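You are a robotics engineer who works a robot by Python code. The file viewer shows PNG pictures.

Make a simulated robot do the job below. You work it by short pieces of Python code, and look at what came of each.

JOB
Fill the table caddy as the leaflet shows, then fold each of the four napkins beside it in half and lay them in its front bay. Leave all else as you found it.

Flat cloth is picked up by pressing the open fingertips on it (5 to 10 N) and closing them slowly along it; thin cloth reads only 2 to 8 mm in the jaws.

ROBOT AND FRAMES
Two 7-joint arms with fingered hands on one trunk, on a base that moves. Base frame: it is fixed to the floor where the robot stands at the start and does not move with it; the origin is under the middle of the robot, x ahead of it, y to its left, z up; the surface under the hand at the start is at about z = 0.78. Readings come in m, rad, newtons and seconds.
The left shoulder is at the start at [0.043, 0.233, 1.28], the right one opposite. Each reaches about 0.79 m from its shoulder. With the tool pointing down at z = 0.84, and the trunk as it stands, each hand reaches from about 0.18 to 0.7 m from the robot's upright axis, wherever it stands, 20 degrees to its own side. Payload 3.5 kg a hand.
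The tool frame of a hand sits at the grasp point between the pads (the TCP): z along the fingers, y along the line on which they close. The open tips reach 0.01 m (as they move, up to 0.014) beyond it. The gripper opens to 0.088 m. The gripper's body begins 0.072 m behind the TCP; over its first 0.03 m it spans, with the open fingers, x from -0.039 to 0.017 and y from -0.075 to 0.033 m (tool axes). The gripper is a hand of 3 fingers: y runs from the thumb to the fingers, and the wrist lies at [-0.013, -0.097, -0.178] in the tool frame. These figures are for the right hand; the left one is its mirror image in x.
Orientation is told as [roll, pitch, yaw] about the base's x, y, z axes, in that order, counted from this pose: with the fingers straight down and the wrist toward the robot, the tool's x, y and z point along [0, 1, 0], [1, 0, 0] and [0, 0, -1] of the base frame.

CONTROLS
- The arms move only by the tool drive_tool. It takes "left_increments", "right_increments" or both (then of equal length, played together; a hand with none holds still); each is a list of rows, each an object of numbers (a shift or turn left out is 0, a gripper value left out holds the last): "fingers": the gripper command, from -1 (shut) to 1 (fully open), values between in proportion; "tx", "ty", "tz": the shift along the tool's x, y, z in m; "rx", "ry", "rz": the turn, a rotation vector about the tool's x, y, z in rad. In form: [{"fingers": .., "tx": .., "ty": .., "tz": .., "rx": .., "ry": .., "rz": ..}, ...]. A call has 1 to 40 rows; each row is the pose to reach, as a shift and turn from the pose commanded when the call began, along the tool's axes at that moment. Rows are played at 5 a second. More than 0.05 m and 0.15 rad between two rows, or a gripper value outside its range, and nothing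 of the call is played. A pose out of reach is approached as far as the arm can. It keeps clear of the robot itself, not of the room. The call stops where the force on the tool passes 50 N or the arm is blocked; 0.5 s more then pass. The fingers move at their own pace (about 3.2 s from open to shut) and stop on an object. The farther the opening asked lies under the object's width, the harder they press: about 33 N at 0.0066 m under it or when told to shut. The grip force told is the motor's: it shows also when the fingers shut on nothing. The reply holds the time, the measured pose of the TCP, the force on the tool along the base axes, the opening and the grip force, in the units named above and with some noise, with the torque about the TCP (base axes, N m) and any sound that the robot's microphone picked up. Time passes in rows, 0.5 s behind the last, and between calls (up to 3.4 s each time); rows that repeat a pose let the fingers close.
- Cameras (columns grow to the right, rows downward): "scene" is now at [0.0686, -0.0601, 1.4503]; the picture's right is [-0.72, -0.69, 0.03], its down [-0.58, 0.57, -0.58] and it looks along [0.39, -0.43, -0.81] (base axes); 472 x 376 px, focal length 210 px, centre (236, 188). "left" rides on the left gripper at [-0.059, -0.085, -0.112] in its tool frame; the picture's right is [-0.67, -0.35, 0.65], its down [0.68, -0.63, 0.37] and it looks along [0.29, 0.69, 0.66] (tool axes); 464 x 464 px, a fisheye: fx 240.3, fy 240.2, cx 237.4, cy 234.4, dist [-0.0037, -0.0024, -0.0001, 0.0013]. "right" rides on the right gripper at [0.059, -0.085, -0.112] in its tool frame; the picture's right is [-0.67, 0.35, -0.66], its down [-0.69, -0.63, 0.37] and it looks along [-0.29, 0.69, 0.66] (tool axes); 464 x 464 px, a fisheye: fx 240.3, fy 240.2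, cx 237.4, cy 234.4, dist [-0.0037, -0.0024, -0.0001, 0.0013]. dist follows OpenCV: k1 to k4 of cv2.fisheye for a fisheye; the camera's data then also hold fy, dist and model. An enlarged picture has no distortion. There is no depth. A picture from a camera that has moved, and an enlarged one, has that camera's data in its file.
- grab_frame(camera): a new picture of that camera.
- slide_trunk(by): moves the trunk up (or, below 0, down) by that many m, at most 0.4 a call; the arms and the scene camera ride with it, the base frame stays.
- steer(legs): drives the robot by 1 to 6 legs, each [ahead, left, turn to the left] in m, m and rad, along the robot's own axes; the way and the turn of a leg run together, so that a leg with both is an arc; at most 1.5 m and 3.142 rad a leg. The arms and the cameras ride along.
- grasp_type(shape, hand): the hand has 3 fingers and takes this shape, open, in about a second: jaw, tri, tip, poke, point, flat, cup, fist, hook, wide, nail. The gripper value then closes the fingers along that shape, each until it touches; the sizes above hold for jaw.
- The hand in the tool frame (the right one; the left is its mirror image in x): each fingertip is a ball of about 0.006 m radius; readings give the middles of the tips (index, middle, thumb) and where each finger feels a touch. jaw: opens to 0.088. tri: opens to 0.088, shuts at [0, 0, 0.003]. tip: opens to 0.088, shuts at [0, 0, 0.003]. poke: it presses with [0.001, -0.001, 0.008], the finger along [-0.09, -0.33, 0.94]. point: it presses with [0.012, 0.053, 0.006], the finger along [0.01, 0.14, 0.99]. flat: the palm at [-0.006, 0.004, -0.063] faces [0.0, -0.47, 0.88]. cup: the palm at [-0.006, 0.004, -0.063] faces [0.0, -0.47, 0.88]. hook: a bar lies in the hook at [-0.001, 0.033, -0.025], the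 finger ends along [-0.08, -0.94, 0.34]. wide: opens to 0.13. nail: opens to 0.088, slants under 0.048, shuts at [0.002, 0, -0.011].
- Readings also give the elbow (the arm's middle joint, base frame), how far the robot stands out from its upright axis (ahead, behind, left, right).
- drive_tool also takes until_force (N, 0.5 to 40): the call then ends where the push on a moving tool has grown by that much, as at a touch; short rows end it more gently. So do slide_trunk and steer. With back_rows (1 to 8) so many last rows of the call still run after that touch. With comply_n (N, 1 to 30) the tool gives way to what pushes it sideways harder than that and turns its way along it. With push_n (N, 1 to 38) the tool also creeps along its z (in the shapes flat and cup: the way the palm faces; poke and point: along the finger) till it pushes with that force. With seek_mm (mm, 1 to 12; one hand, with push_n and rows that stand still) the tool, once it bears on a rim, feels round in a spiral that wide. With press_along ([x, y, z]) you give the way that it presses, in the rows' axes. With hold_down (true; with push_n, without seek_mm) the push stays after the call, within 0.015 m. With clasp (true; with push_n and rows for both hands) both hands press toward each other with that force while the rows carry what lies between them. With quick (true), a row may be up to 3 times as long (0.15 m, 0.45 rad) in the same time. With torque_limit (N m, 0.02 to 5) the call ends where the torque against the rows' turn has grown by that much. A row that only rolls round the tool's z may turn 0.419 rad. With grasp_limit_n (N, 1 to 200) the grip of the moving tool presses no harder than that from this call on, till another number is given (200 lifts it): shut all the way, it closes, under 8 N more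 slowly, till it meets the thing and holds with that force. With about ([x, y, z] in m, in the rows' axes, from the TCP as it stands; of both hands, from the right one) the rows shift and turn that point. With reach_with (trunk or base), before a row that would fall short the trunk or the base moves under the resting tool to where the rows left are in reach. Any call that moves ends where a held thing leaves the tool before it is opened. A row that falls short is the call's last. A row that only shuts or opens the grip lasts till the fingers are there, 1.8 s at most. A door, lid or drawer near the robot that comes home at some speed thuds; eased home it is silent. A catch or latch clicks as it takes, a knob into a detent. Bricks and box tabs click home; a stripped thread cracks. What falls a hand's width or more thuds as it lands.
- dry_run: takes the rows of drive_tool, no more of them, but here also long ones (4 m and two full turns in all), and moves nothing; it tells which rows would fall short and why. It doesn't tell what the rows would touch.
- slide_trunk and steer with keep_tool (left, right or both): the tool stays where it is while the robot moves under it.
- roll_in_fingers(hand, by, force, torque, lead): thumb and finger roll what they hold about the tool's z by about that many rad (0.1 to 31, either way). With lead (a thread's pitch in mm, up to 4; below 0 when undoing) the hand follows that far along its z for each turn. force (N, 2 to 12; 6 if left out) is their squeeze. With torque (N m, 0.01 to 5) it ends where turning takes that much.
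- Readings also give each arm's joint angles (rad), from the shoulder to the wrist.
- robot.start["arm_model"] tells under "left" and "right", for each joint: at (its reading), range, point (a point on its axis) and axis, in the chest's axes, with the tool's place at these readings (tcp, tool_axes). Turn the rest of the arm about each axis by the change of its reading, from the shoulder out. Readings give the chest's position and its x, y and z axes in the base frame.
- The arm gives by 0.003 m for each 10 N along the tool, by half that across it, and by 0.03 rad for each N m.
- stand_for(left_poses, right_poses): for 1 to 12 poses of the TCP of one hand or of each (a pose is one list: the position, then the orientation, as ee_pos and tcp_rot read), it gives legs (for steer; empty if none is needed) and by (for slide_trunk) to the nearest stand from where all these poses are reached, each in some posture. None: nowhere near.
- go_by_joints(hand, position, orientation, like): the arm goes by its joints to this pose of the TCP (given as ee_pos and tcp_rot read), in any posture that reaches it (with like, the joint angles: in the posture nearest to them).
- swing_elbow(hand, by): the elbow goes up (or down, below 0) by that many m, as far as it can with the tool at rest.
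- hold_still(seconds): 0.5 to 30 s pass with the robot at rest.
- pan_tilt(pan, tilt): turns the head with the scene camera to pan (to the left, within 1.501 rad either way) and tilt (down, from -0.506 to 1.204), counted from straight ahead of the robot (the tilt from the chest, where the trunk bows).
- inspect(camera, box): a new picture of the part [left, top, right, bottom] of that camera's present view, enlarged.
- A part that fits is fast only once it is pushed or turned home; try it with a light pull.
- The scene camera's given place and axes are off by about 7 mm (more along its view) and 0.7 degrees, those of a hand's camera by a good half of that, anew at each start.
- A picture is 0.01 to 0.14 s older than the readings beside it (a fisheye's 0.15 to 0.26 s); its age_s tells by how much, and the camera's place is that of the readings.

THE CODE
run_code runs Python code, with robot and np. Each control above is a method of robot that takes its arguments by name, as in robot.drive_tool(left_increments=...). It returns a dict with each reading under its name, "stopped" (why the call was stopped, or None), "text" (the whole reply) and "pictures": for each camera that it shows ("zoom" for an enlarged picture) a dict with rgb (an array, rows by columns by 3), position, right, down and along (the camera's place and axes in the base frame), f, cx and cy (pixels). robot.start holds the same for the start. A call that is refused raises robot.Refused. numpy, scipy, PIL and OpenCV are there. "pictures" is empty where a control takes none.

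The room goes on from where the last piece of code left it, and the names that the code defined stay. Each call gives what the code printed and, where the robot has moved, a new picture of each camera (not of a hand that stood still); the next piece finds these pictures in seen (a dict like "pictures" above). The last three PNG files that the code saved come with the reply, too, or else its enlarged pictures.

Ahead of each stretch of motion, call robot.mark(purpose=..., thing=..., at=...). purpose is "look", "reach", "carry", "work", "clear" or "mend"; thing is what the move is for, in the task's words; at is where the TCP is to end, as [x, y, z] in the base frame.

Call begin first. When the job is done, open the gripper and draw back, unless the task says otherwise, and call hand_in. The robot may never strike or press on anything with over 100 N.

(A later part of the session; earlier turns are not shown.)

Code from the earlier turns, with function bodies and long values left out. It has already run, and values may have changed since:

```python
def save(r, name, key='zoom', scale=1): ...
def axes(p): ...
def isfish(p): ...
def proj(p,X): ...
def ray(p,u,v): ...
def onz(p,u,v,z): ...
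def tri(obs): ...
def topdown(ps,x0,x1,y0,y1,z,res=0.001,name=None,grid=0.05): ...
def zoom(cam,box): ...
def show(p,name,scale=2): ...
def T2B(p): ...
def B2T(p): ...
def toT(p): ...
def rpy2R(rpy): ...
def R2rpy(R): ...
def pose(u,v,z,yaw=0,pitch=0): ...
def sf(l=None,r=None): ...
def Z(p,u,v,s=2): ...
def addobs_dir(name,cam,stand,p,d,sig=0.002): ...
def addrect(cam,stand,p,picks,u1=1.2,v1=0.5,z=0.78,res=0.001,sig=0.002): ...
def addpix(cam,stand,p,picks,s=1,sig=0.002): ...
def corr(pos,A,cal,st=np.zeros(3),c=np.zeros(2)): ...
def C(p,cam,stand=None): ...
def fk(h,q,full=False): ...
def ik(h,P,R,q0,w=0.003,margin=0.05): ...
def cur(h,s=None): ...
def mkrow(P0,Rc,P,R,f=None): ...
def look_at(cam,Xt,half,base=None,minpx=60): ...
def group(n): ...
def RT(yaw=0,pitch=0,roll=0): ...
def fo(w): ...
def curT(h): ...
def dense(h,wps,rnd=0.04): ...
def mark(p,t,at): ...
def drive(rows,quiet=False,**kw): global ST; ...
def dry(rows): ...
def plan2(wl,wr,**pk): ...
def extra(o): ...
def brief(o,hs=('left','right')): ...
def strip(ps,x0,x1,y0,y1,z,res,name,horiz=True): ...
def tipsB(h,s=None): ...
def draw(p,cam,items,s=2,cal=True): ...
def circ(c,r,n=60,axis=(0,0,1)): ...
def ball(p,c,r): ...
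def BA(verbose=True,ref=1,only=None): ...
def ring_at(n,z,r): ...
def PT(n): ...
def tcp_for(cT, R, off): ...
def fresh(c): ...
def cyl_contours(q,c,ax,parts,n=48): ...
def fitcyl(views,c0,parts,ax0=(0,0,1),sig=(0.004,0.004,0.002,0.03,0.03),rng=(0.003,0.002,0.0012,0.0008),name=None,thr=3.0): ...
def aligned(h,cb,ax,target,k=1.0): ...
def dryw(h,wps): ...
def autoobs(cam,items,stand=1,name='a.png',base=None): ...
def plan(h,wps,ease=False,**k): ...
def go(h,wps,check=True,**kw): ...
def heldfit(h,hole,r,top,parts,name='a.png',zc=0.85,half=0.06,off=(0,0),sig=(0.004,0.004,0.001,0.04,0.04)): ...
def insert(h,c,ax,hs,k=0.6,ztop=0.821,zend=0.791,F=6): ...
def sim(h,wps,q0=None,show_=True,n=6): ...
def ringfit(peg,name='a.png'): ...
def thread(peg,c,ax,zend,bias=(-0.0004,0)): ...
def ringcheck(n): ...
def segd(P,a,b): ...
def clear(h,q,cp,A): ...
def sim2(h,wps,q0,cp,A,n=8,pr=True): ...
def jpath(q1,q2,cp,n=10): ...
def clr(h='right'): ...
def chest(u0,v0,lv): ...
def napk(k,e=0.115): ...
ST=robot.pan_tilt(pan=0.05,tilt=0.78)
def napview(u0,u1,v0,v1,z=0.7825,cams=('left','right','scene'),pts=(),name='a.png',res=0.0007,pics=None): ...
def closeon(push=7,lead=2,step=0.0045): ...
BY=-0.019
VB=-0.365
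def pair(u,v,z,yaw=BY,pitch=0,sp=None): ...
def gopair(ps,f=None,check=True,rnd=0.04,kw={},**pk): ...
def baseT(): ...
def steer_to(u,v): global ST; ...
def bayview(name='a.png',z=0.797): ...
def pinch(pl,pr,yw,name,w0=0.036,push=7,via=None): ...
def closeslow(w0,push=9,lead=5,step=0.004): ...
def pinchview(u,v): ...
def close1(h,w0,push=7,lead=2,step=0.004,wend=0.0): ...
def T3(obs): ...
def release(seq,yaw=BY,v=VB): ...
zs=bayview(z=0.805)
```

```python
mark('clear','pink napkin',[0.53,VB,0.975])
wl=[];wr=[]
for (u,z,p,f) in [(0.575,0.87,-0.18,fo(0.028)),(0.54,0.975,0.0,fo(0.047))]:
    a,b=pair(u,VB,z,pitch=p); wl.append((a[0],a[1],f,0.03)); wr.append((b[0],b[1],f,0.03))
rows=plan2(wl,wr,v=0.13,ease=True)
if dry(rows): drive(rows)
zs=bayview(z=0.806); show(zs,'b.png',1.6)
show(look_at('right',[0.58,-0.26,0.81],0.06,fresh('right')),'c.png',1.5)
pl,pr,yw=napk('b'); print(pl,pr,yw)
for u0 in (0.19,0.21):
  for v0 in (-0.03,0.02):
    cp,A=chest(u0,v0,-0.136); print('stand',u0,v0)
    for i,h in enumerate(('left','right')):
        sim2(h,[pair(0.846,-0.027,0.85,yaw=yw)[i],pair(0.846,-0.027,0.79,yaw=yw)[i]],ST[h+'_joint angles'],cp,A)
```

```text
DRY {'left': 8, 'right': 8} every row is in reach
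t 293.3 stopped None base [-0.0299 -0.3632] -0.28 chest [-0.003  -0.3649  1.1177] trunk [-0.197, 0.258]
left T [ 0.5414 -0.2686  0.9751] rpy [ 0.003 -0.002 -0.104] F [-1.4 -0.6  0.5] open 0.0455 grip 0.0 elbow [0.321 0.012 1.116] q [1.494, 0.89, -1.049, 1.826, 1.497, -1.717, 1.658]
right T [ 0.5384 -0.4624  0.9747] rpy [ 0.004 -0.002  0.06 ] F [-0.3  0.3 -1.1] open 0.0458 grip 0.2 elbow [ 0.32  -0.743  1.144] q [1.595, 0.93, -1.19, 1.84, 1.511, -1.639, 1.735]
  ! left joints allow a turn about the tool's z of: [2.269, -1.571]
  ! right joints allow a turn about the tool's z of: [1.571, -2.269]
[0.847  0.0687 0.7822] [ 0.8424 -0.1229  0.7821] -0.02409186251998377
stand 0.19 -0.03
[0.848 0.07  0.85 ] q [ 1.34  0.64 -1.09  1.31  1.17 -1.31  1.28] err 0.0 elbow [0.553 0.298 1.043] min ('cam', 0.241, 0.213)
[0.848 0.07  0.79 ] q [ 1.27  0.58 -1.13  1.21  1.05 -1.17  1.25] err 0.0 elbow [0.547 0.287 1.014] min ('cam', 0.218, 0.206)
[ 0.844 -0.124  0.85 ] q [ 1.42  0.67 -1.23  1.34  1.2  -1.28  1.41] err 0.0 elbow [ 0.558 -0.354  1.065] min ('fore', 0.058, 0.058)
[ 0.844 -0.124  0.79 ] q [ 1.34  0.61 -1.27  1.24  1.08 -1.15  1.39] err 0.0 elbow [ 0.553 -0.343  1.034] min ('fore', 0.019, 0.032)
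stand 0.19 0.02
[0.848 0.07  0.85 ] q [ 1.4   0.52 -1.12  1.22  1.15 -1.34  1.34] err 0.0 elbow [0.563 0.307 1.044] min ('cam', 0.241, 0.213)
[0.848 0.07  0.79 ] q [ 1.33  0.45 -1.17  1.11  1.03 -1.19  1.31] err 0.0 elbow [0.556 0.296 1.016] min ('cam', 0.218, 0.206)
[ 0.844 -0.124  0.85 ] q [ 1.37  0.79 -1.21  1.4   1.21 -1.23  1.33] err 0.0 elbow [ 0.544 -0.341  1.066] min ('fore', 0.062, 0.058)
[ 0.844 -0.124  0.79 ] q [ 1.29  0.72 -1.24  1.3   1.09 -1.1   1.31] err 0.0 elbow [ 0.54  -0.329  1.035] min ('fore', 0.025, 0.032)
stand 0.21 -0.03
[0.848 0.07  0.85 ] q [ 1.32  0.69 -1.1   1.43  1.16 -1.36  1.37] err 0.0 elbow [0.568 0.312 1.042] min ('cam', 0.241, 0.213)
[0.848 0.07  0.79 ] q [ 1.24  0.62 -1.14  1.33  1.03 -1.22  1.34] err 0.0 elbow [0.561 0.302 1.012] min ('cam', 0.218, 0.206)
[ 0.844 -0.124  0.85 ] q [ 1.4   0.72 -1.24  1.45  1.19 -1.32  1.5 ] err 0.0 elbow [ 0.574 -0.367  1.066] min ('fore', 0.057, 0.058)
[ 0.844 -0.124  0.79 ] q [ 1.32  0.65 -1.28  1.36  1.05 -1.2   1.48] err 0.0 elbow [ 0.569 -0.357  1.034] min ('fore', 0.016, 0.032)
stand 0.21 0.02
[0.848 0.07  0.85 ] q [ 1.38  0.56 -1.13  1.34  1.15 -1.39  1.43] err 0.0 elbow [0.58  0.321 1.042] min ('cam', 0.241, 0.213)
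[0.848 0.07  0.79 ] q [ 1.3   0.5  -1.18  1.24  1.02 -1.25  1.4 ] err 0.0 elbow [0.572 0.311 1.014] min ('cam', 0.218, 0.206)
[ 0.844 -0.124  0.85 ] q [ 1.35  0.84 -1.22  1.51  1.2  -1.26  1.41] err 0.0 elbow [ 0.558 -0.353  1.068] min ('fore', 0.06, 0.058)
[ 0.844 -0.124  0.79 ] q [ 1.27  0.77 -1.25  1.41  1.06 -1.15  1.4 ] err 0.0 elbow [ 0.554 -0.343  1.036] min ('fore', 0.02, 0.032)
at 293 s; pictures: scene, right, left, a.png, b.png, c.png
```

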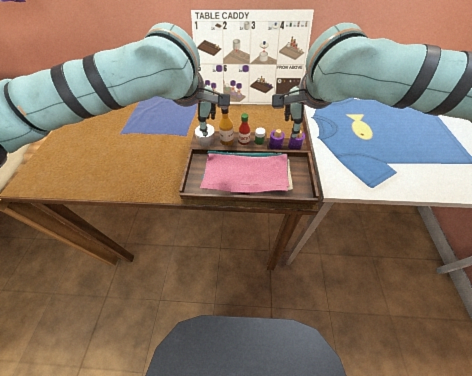

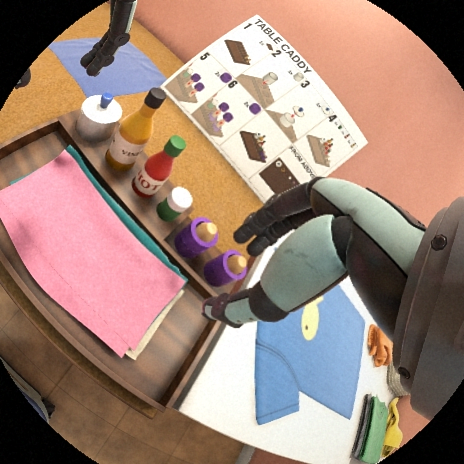

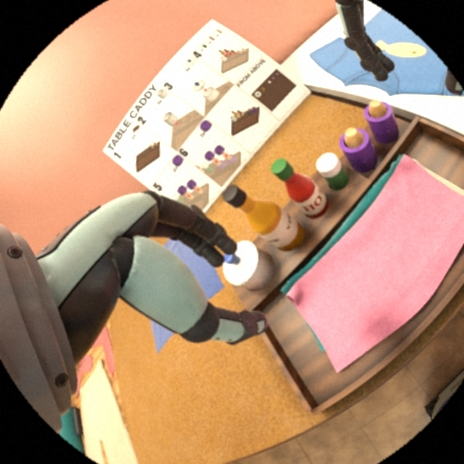

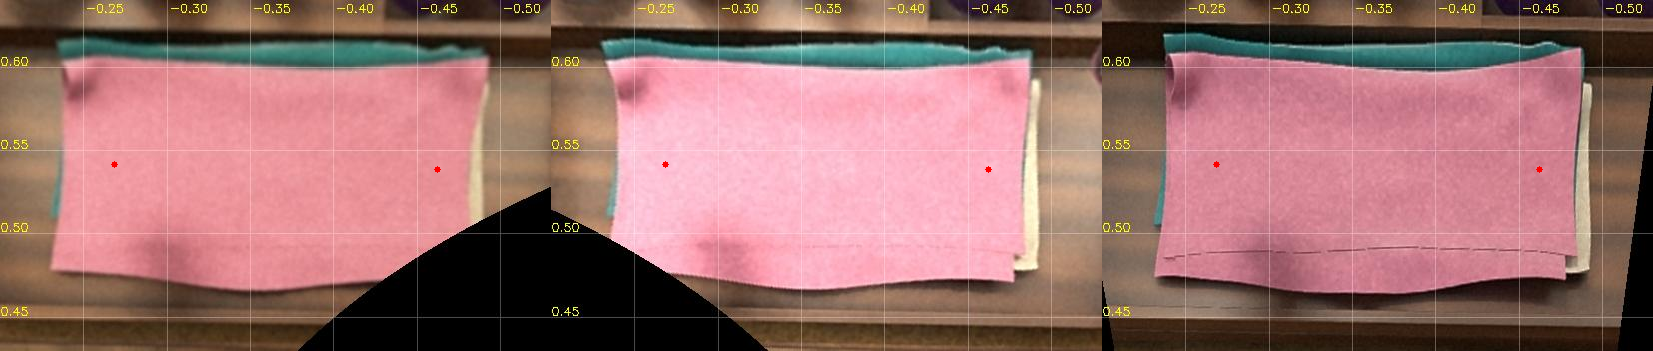

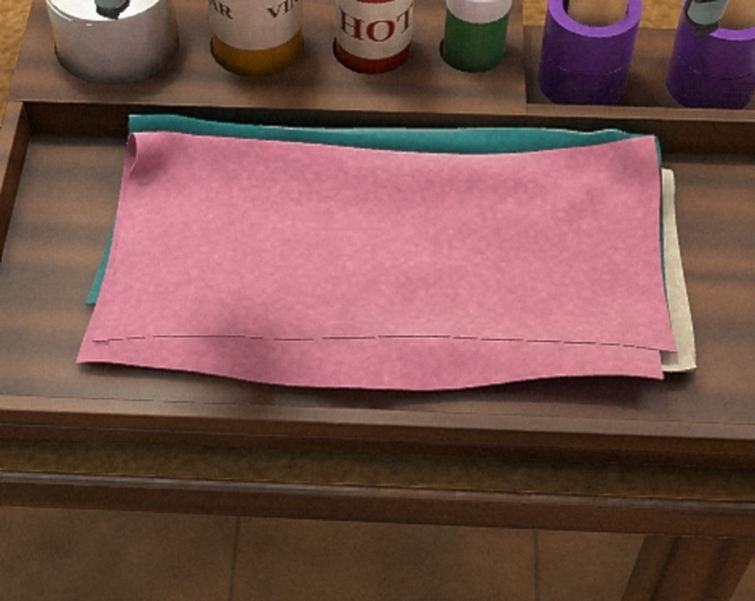

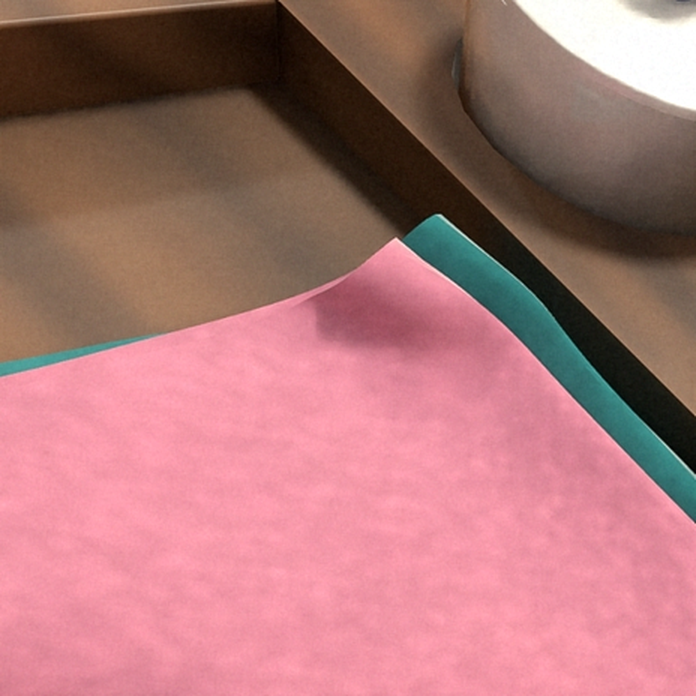

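```python
for lv in (-0.136,-0.08,-0.03):
  for u0,v0 in ((0.2,-0.03),(0.2,0.03),(0.2,0.08),(0.17,0.03)):
    cp,A=chest(u0,v0,lv); out=[]
    for i,h in enumerate(('left','right')):
        q,w=sim2(h,[pair(0.80,-0.027,0.95,yaw=yw)[i],pair(0.846,-0.027,0.85,yaw=yw)[i],pair(0.846,-0.027,0.79,yaw=yw)[i]],ST[h+'_joint angles'],cp,A,pr=False)
        c=clear(h,q,cp,A); out.append((q.round(2).tolist(),c[1],c[2],c[3].round(3).tolist(),float(np.linalg.norm(c[4]-pair(0.846,-0.027,0.79,yaw=yw)[i][0]).round(4))))
    print(lv,u0,v0,'L elbow q',out[0][0][3],out[0][4],'R',out[1])
```

```text
-0.136 0.2 -0.03 L elbow q 1.27 0.0001 R ([1.33, 0.63, -1.28, 1.3, 1.06, -1.18, 1.44], 0.017, 0.032, [0.561, -0.35, 1.034], 0.0001)
-0.136 0.2 0.03 L elbow q 1.16 0.0001 R ([1.26, 0.77, -1.23, 1.37, 1.07, -1.12, 1.34], 0.023, 0.032, [0.544, -0.333, 1.035], 0.0001)
-0.136 0.2 0.08 L elbow q 1.01 0.0 R ([1.21, 0.87, -1.19, 1.39, 1.1, -1.05, 1.22], 0.033, 0.032, [0.528, -0.313, 1.037], 0.0001)
-0.136 0.17 0.03 L elbow q 0.93 0.0 R ([1.3, 0.69, -1.22, 1.18, 1.12, -1.05, 1.2], 0.033, 0.032, [0.524, -0.31, 1.034], 0.0001)
-0.08 0.2 -0.03 L elbow q 0.99 0.0 R ([1.23, 0.48, -1.33, 1.02, 0.99, -0.97, 1.32], 0.046, 0.032, [0.541, -0.315, 1.066], 0.0)
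-0.08 0.2 0.03 L elbow q 0.83 0.0 R ([1.18, 0.62, -1.28, 1.1, 1.0, -0.92, 1.22], 0.052, 0.032, [0.529, -0.3, 1.067], 0.0)
-0.08 0.2 0.08 L elbow q 0.6 0.0 R ([1.13, 0.71, -1.25, 1.13, 1.03, -0.87, 1.11], 0.06, 0.032, [0.517, -0.28, 1.069], 0.0)
-0.08 0.17 0.03 L elbow q 0.42 0.0 R ([1.22, 0.51, -1.27, 0.86, 1.09, -0.84, 1.03], 0.064, 0.032, [0.509, -0.267, 1.067], 0.0)
-0.03 0.2 -0.03 L elbow q 0.53 0.0 R ([1.17, 0.25, -1.36, 0.59, 1.02, -0.72, 1.07], 0.077, 0.032, [0.518, -0.258, 1.096], 0.0)
-0.03 0.2 0.03 L elbow q 0.29 0.0096 R ([1.12, 0.42, -1.33, 0.73, 1.02, -0.7, 1.02], 0.079, 0.032, [0.514, -0.25, 1.096], 0.0)
-0.03 0.2 0.08 L elbow q 0.32 0.0341 R ([1.08, 0.52, -1.3, 0.77, 1.07, -0.66, 0.91], 0.085, 0.032, [0.507, -0.232, 1.097], 0.0)
-0.03 0.17 0.03 L elbow q 0.31 0.0444 R ([1.21, 0.2, -1.48, 0.23, 1.52, -0.53, 0.53], 0.095, 0.035, [0.489, -0.178, 1.099], 0.0049)
at 293 s; pictures: none, as the robot has not moved
```

```python
mark('reach','blue napkin',[0.845,-0.027,0.7925])
ST=robot.slide_trunk(by=0.05); brief(ST)
steer_to(0.205,-0.015)
napview(0.68,1.01,-0.19,0.14,pts=[pl,pr],name='c.png',pics={'scene':look_at('scene',[0.845,-0.027,0.782],0.17,fresh('scene'))})
clr('right')
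```

```text
t 294.5 stopped None base [-0.03   -0.3632] -0.28 chest [-0.0215 -0.3648  1.1713] trunk [-0.247, 0.208]
left T [ 0.5425 -0.2689  1.0241] rpy [ 0.004  0.002 -0.104] F [ 0.7 -1.6  1.8] open 0.0455 grip 0.0 elbow [0.306 0.004 1.174] q [1.456, 0.848, -1.091, 1.731, 1.47, -1.642, 1.59]
right T [ 0.5395 -0.4619  1.0232] rpy [0.004 0.    0.06 ] F [-1.6 -2.3  2. ] open 0.0461 grip 0.1 elbow [ 0.305 -0.735  1.19 ] q [1.513, 0.871, -1.175, 1.747, 1.48, -1.607, 1.663]
t 297.5 stopped None base [ 0.2087 -0.0132] -0.287 chest [ 0.2166 -0.0148  1.1712] trunk [-0.247, 0.207]
left T [0.7806 0.0789 1.0244] rpy [ 0.004  0.    -0.108] F [-0.4  0.8  1.7] open 0.0455 grip 0.1 elbow [0.545 0.352 1.175] q [1.457, 0.848, -1.089, 1.733, 1.47, -1.642, 1.59]
right T [ 0.7765 -0.114   1.0244] rpy [0.002 0.002 0.058] F [-0.1 -1.6 -0.4] open 0.0461 grip 0.0 elbow [ 0.542 -0.387  1.191] q [1.517, 0.871, -1.175, 1.749, 1.487, -1.609, 1.663]
clear ('fing', 0.184, 0.206)
at 298 s; pictures: scene, right, left, c.png
```

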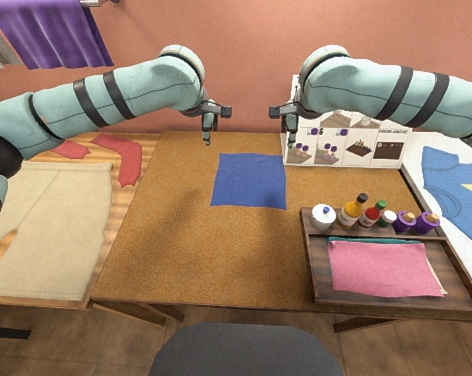

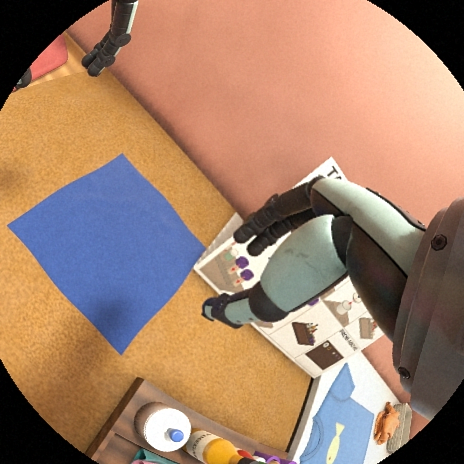

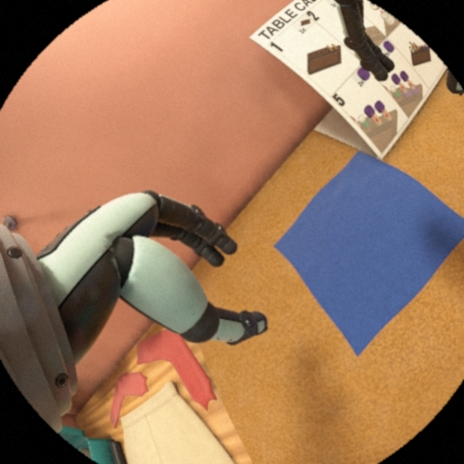

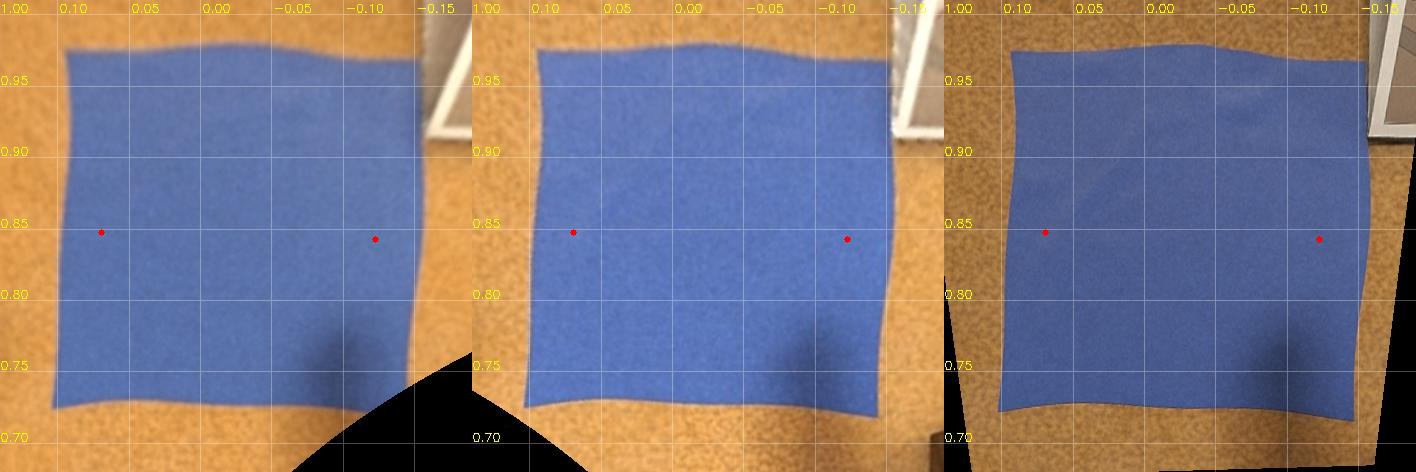

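```python
z1=look_at('left',[0.94,-0.157,0.785],0.05,fresh('left'),minpx=50)
SP=0.193; yw=-0.039; cu,cv=0.849,-0.029
mark('reach','blue napkin',[cu,cv,0.7925])
gopair([pair(cu-0.012,cv,0.87,yaw=yw,pitch=-0.01),pair(cu,cv,0.7925,yaw=yw,pitch=-0.01)],f=fo(0.047),v=0.14,vend=0.04,ease=True)
clr('right')
print(ST['left_fingertips'],ST['right_fingertips'])
napview(cu-0.16,cu+0.16,cv-0.16,cv+0.16,pts=[curT('left')[0],curT('right')[0]],name='c.png')
show(z1,'a.png',1.4)
show(look_at('scene',[0.66,-0.28,0.93],0.14,fresh('scene')),'b.png',1.5)
```

```text
DRY {'left': 7, 'right': 7} every row is in reach
Traceback (most recent call last):
  File "code117", line 4, in <module>
    gopair([pair(cu-0.012,cv,0.87,yaw=yw,pitch=-0.01),pair(cu,cv,0.7925,yaw=yw,pitch=-0.01)],f=fo(0.047),v=0.14,vend=0.04,ease=True)
    ~~~~~~^^^^^^^^^^^^^^^^^^^^^^^^^^^^^^^^^^^^^^^^^^^^^^^^^^^^^^^^^^^^^^^^^^^^^^^^^^^^^^^^^^^^^^^^^^^^^^^^^^^^^^^^^^^^^^^^^^^^^^^^^^
  File "code77", line 10, in gopair
    return drive(rows,**kw)
  File "code16", line 39, in drive
    ST=robot.drive_tool(**{h+'_increments':r for h,r in rows.items()},**kw)
Refused: row 4 steps farther than a row can; nothing moved
at 298 s; pictures: scene, 693_zoom.png
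```

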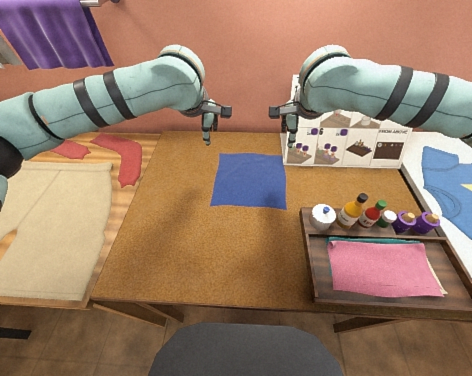

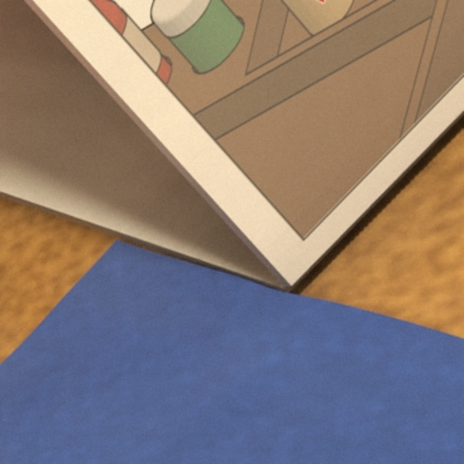

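```python
gopair([pair(cu-0.012,cv,0.87,yaw=yw,pitch=-0.01),pair(cu,cv,0.7925,yaw=yw,pitch=-0.01)],f=fo(0.047),n=10,vend=0.04,ease=True)
clr('right')
print(ST['left_fingertips'],ST['right_fingertips'])
napview(cu-0.16,cu+0.16,cv-0.16,cv+0.16,pts=[curT('left')[0],curT('right')[0]],name='c.png')
show(look_at('scene',[0.66,-0.28,0.93],0.14,fresh('scene')),'b.png',1.5)
```

```text
Traceback (most recent call last):
  File "code118", line 1, in <module>
    gopair([pair(cu-0.012,cv,0.87,yaw=yw,pitch=-0.01),pair(cu,cv,0.7925,yaw=yw,pitch=-0.01)],f=fo(0.047),n=10,vend=0.04,ease=True)
    ~~~~~~^^^^^^^^^^^^^^^^^^^^^^^^^^^^^^^^^^^^^^^^^^^^^^^^^^^^^^^^^^^^^^^^^^^^^^^^^^^^^^^^^^^^^^^^^^^^^^^^^^^^^^^^^^^^^^^^^^^^^^^^
  File "code77", line 8, in gopair
    rows=plan2(wl,wr,**pk)
  File "code16", line 54, in plan2
    return {'left':plan('left',wl,n=n,**pk),'right':plan('right',wr,n=n,**pk)}
                   ~~~~^^^^^^^^^^^^^^^^^^^^
TypeError: plan() got multiple values for keyword argument 'n'
at 298 s; pictures: none, as the robot has not moved
```

```python
ps=[pair(cu-0.012,cv,0.87,yaw=yw,pitch=-0.01),pair(cu,cv,0.7925,yaw=yw,pitch=-0.01)]
rows={h:plan(h,[(p[i][0],p[i][1],fo(0.047),0.04) for p in ps],n=11,vend=0.02,ease=True) for i,h in enumerate(('left','right'))}
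st=np.array([[0,0,0]]+[[r['tx'],r['ty'],r['tz']] for r in rows['right']]); print(np.linalg.norm(np.diff(st,axis=0),axis=1).round(3))
if dry(rows): drive(rows)
clr('right')
print(ST['left_fingertips'],ST['right_fingertips'])
napview(cu-0.16,cu+0.16,cv-0.16,cv+0.16,pts=[curT('left')[0],curT('right')[0]],name='c.png')
show(look_at('scene',[0.66,-0.28,0.93],0.14,fresh('scene')),'b.png',1.5)
```

```text
[0.013 0.02  0.026 0.03  0.03  0.03  0.029 0.026 0.022 0.016 0.001]
DRY {'left': 11, 'right': 11} every row is in reach
t 300.0 stopped None base [ 0.2087 -0.0132] -0.287 chest [ 0.2163 -0.0157  1.1709] trunk [-0.247, 0.207]
left T [0.8524 0.0664 0.7928] rpy [ 0.    -0.011 -0.117] F [ 0.5 -0.7  0.7] open 0.0455 grip 0.0 elbow [0.542 0.271 1.05 ] q [1.176, 0.459, -1.192, 1.045, 0.941, -1.018, 1.218]
right T [ 0.8446 -0.1262  0.7927] rpy [ 0.002 -0.009  0.04 ] F [ 0.9 -0.5  1.4] open 0.0461 grip 0.1 elbow [ 0.541 -0.326  1.063] q [1.201, 0.539, -1.292, 1.131, 0.955, -1.028, 1.368]
  ! left joints allow a turn about the tool's z of: [0.873, -0.873]
  ! right joints allow a turn about the tool's z of: [1.047, -0.524]
clear ('fore', 0.043, 0.033)
[[-0.0056, 0.0297, 0.0029], [0.0094, 0.0303, 0.0031], [0.0006, -0.03, 0.0019]] [[0.0049, 0.0294, 0.0043], [-0.0084, 0.0298, 0.0046], [-0.0003, -0.0296, 0.0034]]
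at 300 s; pictures: scene, right, left, c.png, b.png
```

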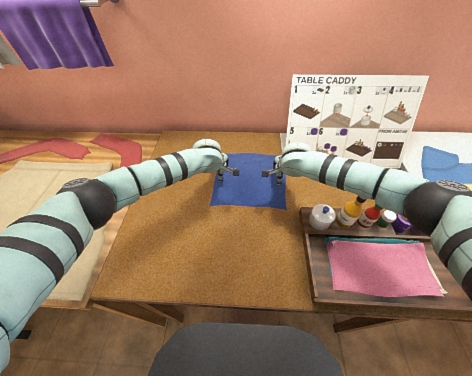

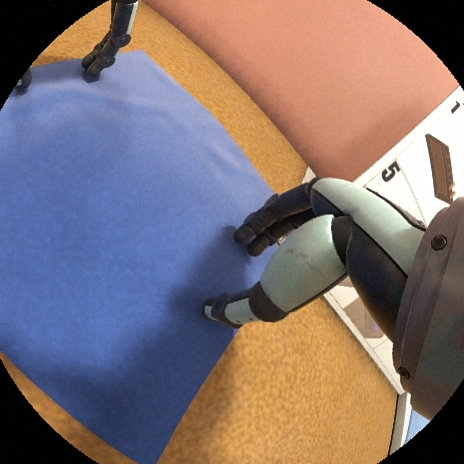

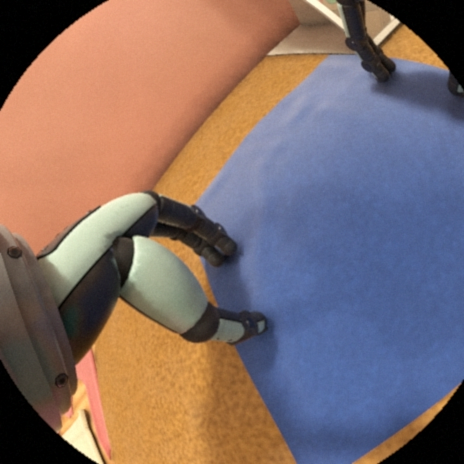

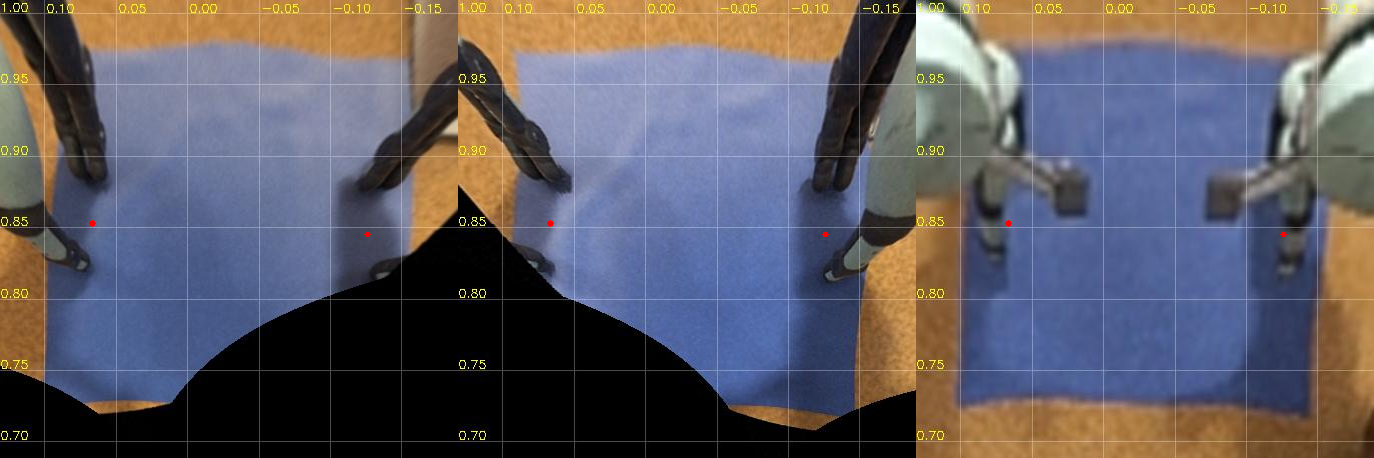

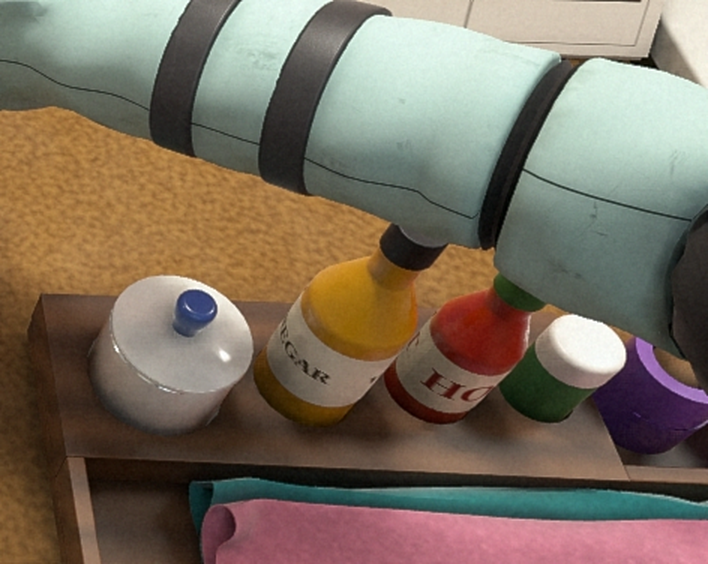

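```python
mark('work','fold blue napkin in half',[cu,cv,0.789])
closeslow(0.047,push=8,lead=5)
brief(ST)
pinchview(cu,cv)
```

```text
stopped in row 10 (left hand): the held thing left the tool; the commanded pose is now the measured one [(0.7905, 0.0264, 0.1, 7.0), (0.7891, 0.0157, 7.0, 1.8)]
None [(0.7899, 0.0029, 33.4, 9.4), (0.7891, 0.0006, 32.7, 7.7)]
[[-0.0048, 0.008, 0.0031], [0.0084, 0.0011, -0.0003], [-0.0014, -0.0038, 0.0007]] [[0.0052, 0.0019, 0.0019], [-0.0098, 0.0033, 0.0015], [-0.0009, -0.0029, 0.001]]
t 308.8 stopped None base [ 0.2087 -0.0132] -0.287 chest [ 0.2131 -0.0155  1.171 ] trunk [-0.247, 0.207]
left T [0.8531 0.0665 0.7899] rpy [-0.004 -0.016 -0.115] F [2.  0.5 9.4] open 0.0029 grip 33.4 elbow [0.542 0.267 1.048] q [1.175, 0.443, -1.19, 1.012, 0.932, -0.991, 1.201]
right T [ 0.8443 -0.1252  0.7891] rpy [ 0.002 -0.012  0.04 ] F [-2.1 -1.7  7.7] open 0.0006 grip 32.7 elbow [ 0.539 -0.322  1.059] q [1.196, 0.522, -1.288, 1.101, 0.948, -1.012, 1.353]
  ! left_mean force: [0.79, 0.27, 7.59]
  ! right_mean force: [-1.1, -1.81, 7.94]
  ! left joints allow a turn about the tool's z of: [0.349, -0.873]
  ! right joints allow a turn about the tool's z of: [1.047, -0.524]
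at 309 s; pictures: scene, right, left, c.png, a.png, b.png
```

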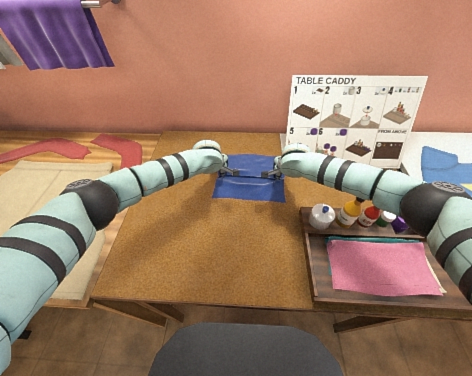

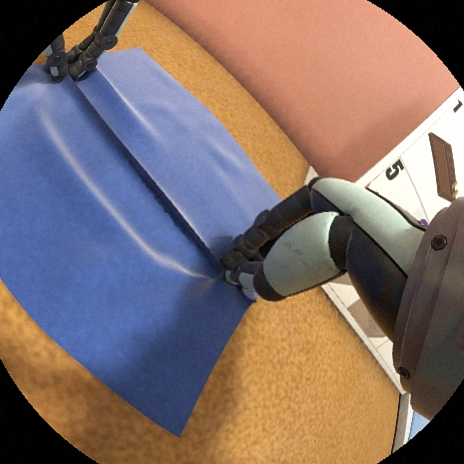

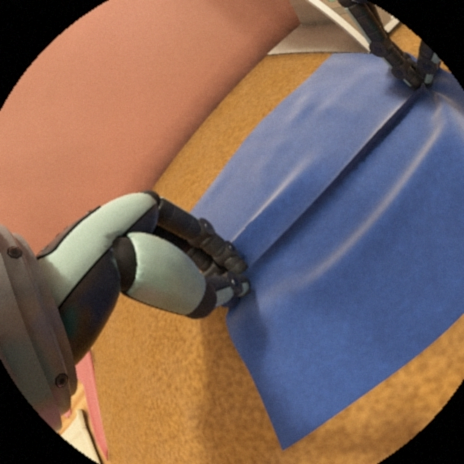

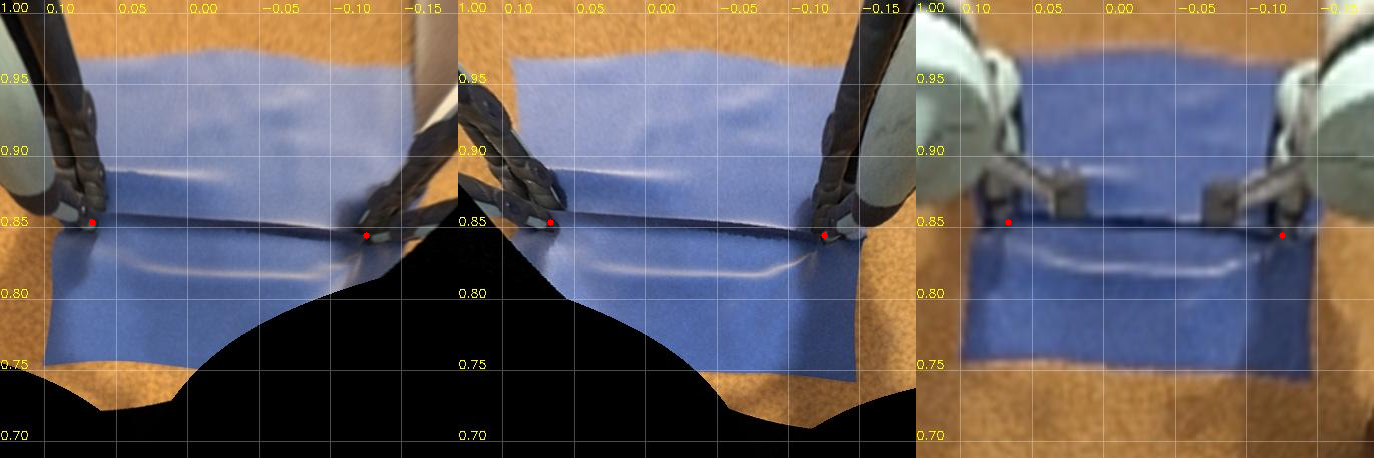

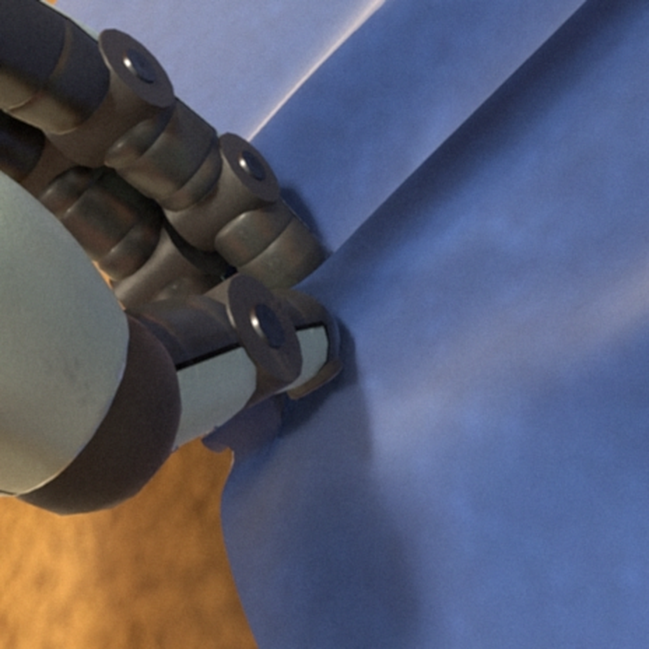

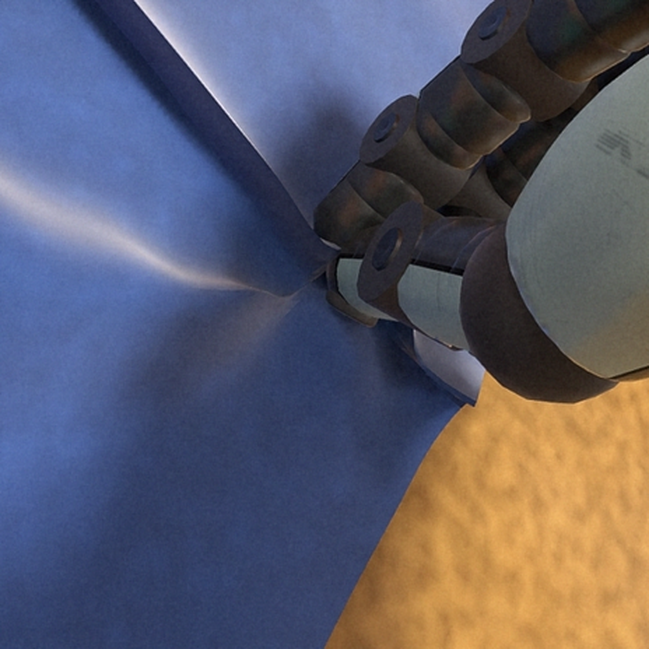

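```python
mark('work','fold blue napkin in half',[cu,cv,0.94])
pl,pr=curT('left')[0],curT('right')[0]
SP=float(np.linalg.norm((pl-pr)[:2])); yw=-np.arctan2(pl[0]-pr[0],pl[1]-pr[1]); c=(pl+pr)/2; print(SP,yw,c)
gopair([pair(c[0],c[1],0.825,yaw=-0.042,pitch=-0.01)],v=0.03,ease=True)
print(ST['left_fingertips'],ST['right_fingertips'])
pinchview(cu,cv)
```

```text
0.1918920529881318 -0.04600158090658185 [ 0.8487 -0.0294  0.7895]
DRY {'left': 4, 'right': 4} every row is in reach
t 310.4 stopped None base [ 0.2087 -0.0132] -0.287 chest [ 0.2165 -0.0158  1.1708] trunk [-0.247, 0.207]
left T [0.8535 0.0661 0.8211] rpy [ 0.004 -0.002 -0.122] F [-1.2 -2.   1.6] open 0.0017 grip 33.0 elbow [0.546 0.279 1.062] q [1.203, 0.494, -1.159, 1.112, 1.0, -1.101, 1.218]
right T [ 0.8457 -0.1255  0.8219] rpy [ 0.002 -0.01   0.04 ] F [-2.3 -0.3  0.8] open 0.0 grip 33.1 elbow [ 0.543 -0.335  1.075] q [1.227, 0.578, -1.257, 1.204, 1.005, -1.108, 1.377]
  ! left joints allow a turn about the tool's z of: [1.047, -1.047]
  ! right joints allow a turn about the tool's z of: [1.047, -1.222]
[[-0.0054, 0.0069, 0.0034], [0.0073, 0.0002, 0.0001], [-0.0019, -0.0041, 0.0006]] [[0.0051, 0.0005, 0.0021], [-0.0094, 0.0035, 0.0032], [-0.0015, -0.0008, -0.0001]]
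at 311 s; pictures: scene, right, left, c.png, a.png, b.png
```

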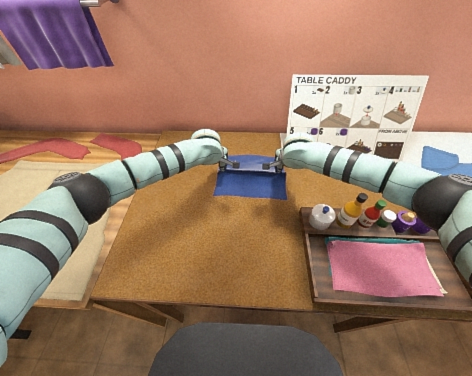

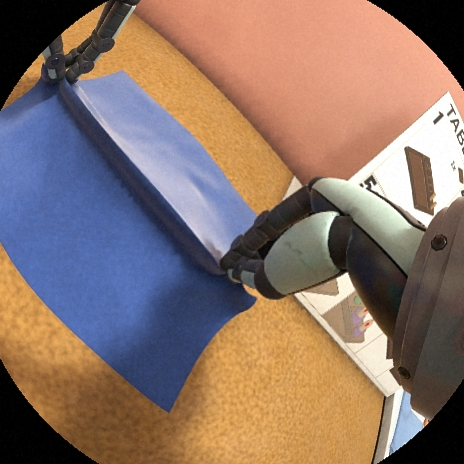

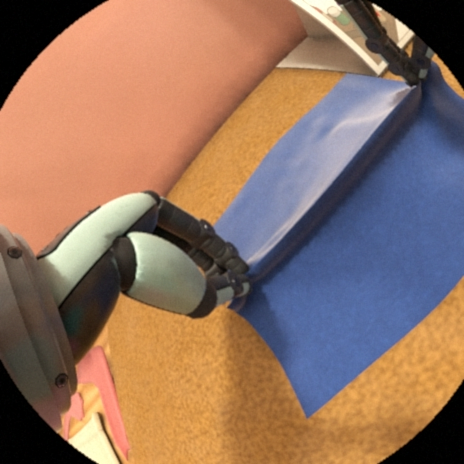

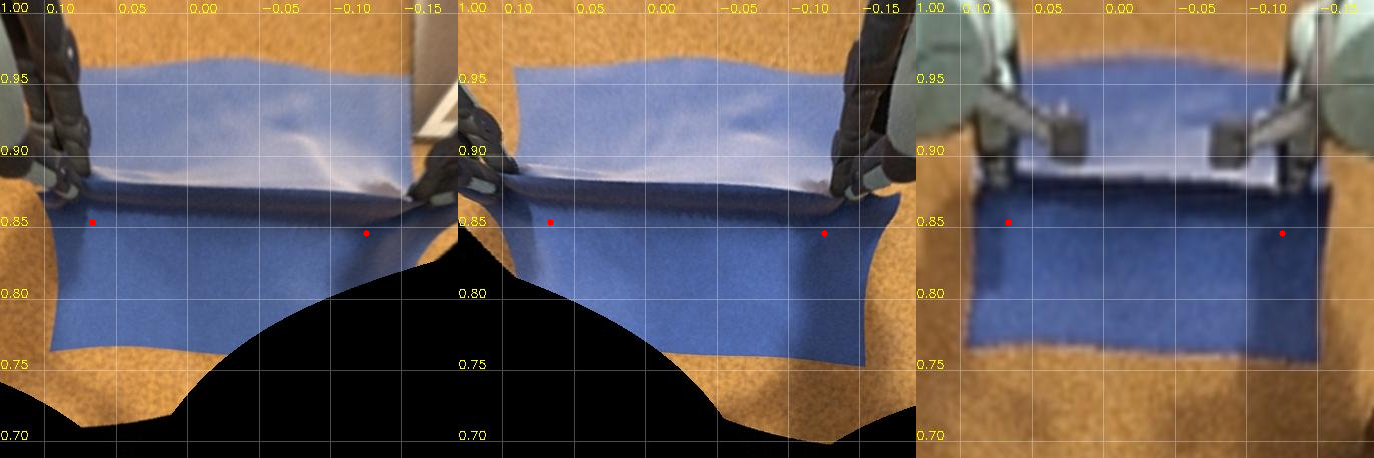

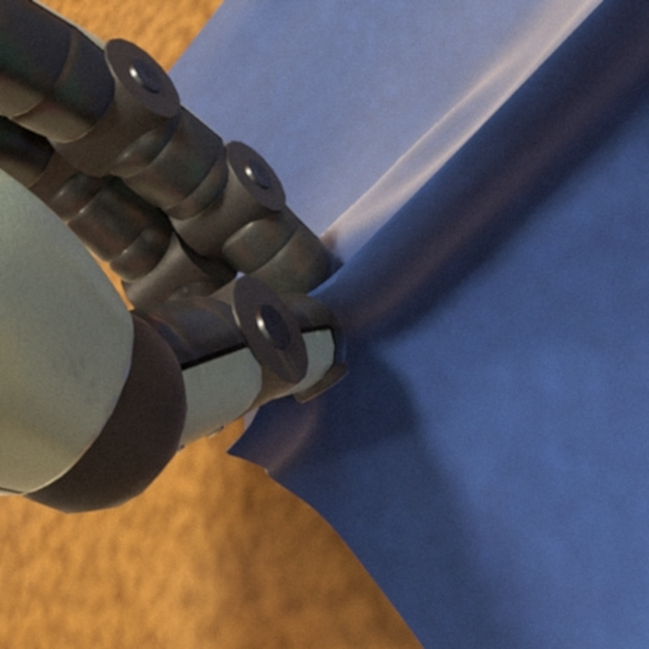

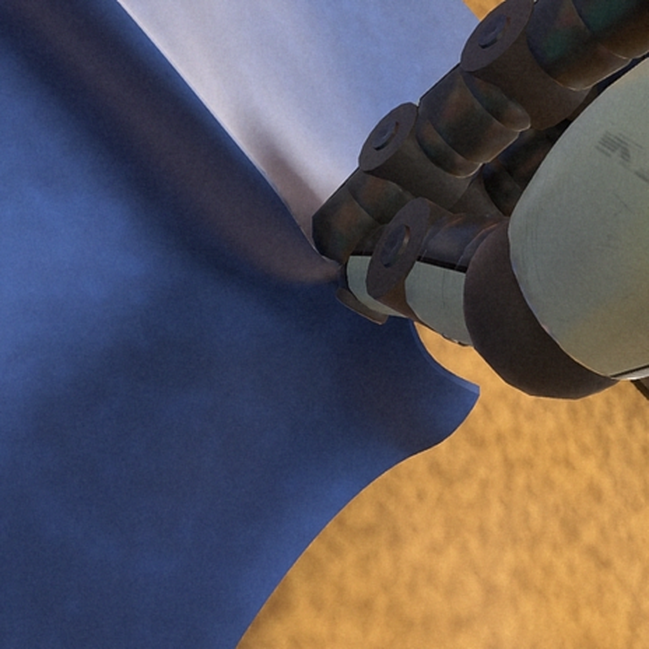

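```python
b=baseT()
mark('work','fold blue napkin in half',[b[0]+0.43,b[1],0.975])
gopair([pair(c[0],c[1],0.94,yaw=-0.04),pair(0.78,b[1],0.975,yaw=-0.025),pair(b[0]+0.43,b[1],0.975,yaw=-0.02)],v=0.034,rnd=0.04,ease=True)
clr('right')
```

```text
DRY {'left': 13, 'right': 13} every row is in reach
t 313.4 stopped None base [ 0.2087 -0.0132] -0.287 chest [ 0.2151 -0.0157  1.1707] trunk [-0.247, 0.207]
left T [0.6392 0.0831 0.9737] rpy [ 0.    -0.004 -0.099] F [-0.5 -2.2  2.6] open 0.0017 grip 33.7 elbow [0.52  0.392 1.148] q [1.312, 0.963, -1.154, 2.306, 1.417, -1.885, 2.101]
right T [ 0.6366 -0.1087  0.975 ] rpy [-0.003 -0.002  0.053] F [0.2 1.7 0.1] open 0.0 grip 32.9 elbow [ 0.528 -0.412  1.174] q [1.438, 0.946, -1.276, 2.295, 1.438, -1.862, 2.21]
  ! left joints allow a turn about the tool's z of: [2.618, -0.524]
  ! right joints allow a turn about the tool's z of: [0.524, -2.793]
clear ('fing', 0.137, 0.298)
at 314 s; pictures: scene, right, left
```

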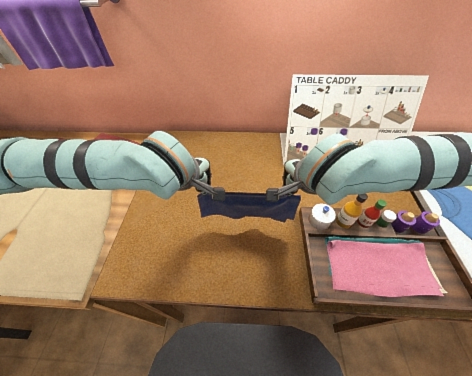

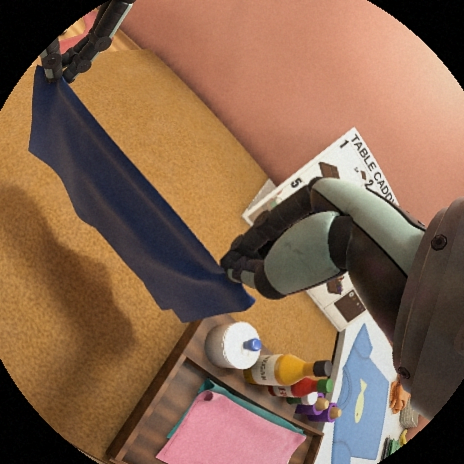

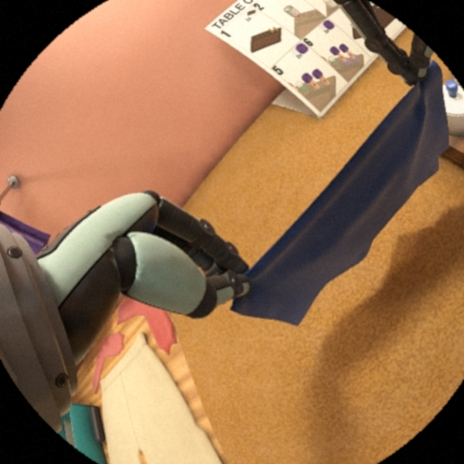

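```python
mark('carry','blue napkin to the front bay',[0.40,VB,0.975])
steer_to(-0.03,VB)
pL=fresh('left'); pR=fresh('right'); pS=fresh('scene')
zl=look_at('left',[0.40,VB,0.89],0.15,pL); zr=look_at('right',[0.40,VB,0.89],0.15,pR); zs=look_at('scene',[0.42,VB,0.88],0.17,pS)
show(zl,'a.png',1.5); show(zr,'b.png',1.5); show(zs,'c.png',1.5)
```

```text
t 317.4 stopped None base [-0.0341 -0.3643] -0.287 chest [-0.0252 -0.366   1.1706] trunk [-0.247, 0.208]
left T [ 0.399  -0.2676  0.9745] rpy [ 0.    -0.002 -0.101] F [-0.2 -3.3  2. ] open 0.0017 grip 33.2 elbow [0.281 0.042 1.149] q [1.314, 0.965, -1.152, 2.304, 1.421, -1.885, 2.101]
right T [ 0.3963 -0.4594  0.9752] rpy [-0.003 -0.002  0.053] F [ 0.3  1.9 -0.5] open 0.0 grip 33.0 elbow [ 0.287 -0.762  1.174] q [1.438, 0.946, -1.276, 2.293, 1.438, -1.861, 2.208]
at 318 s; pictures: scene, right, left, a.png, b.png, c.png
```

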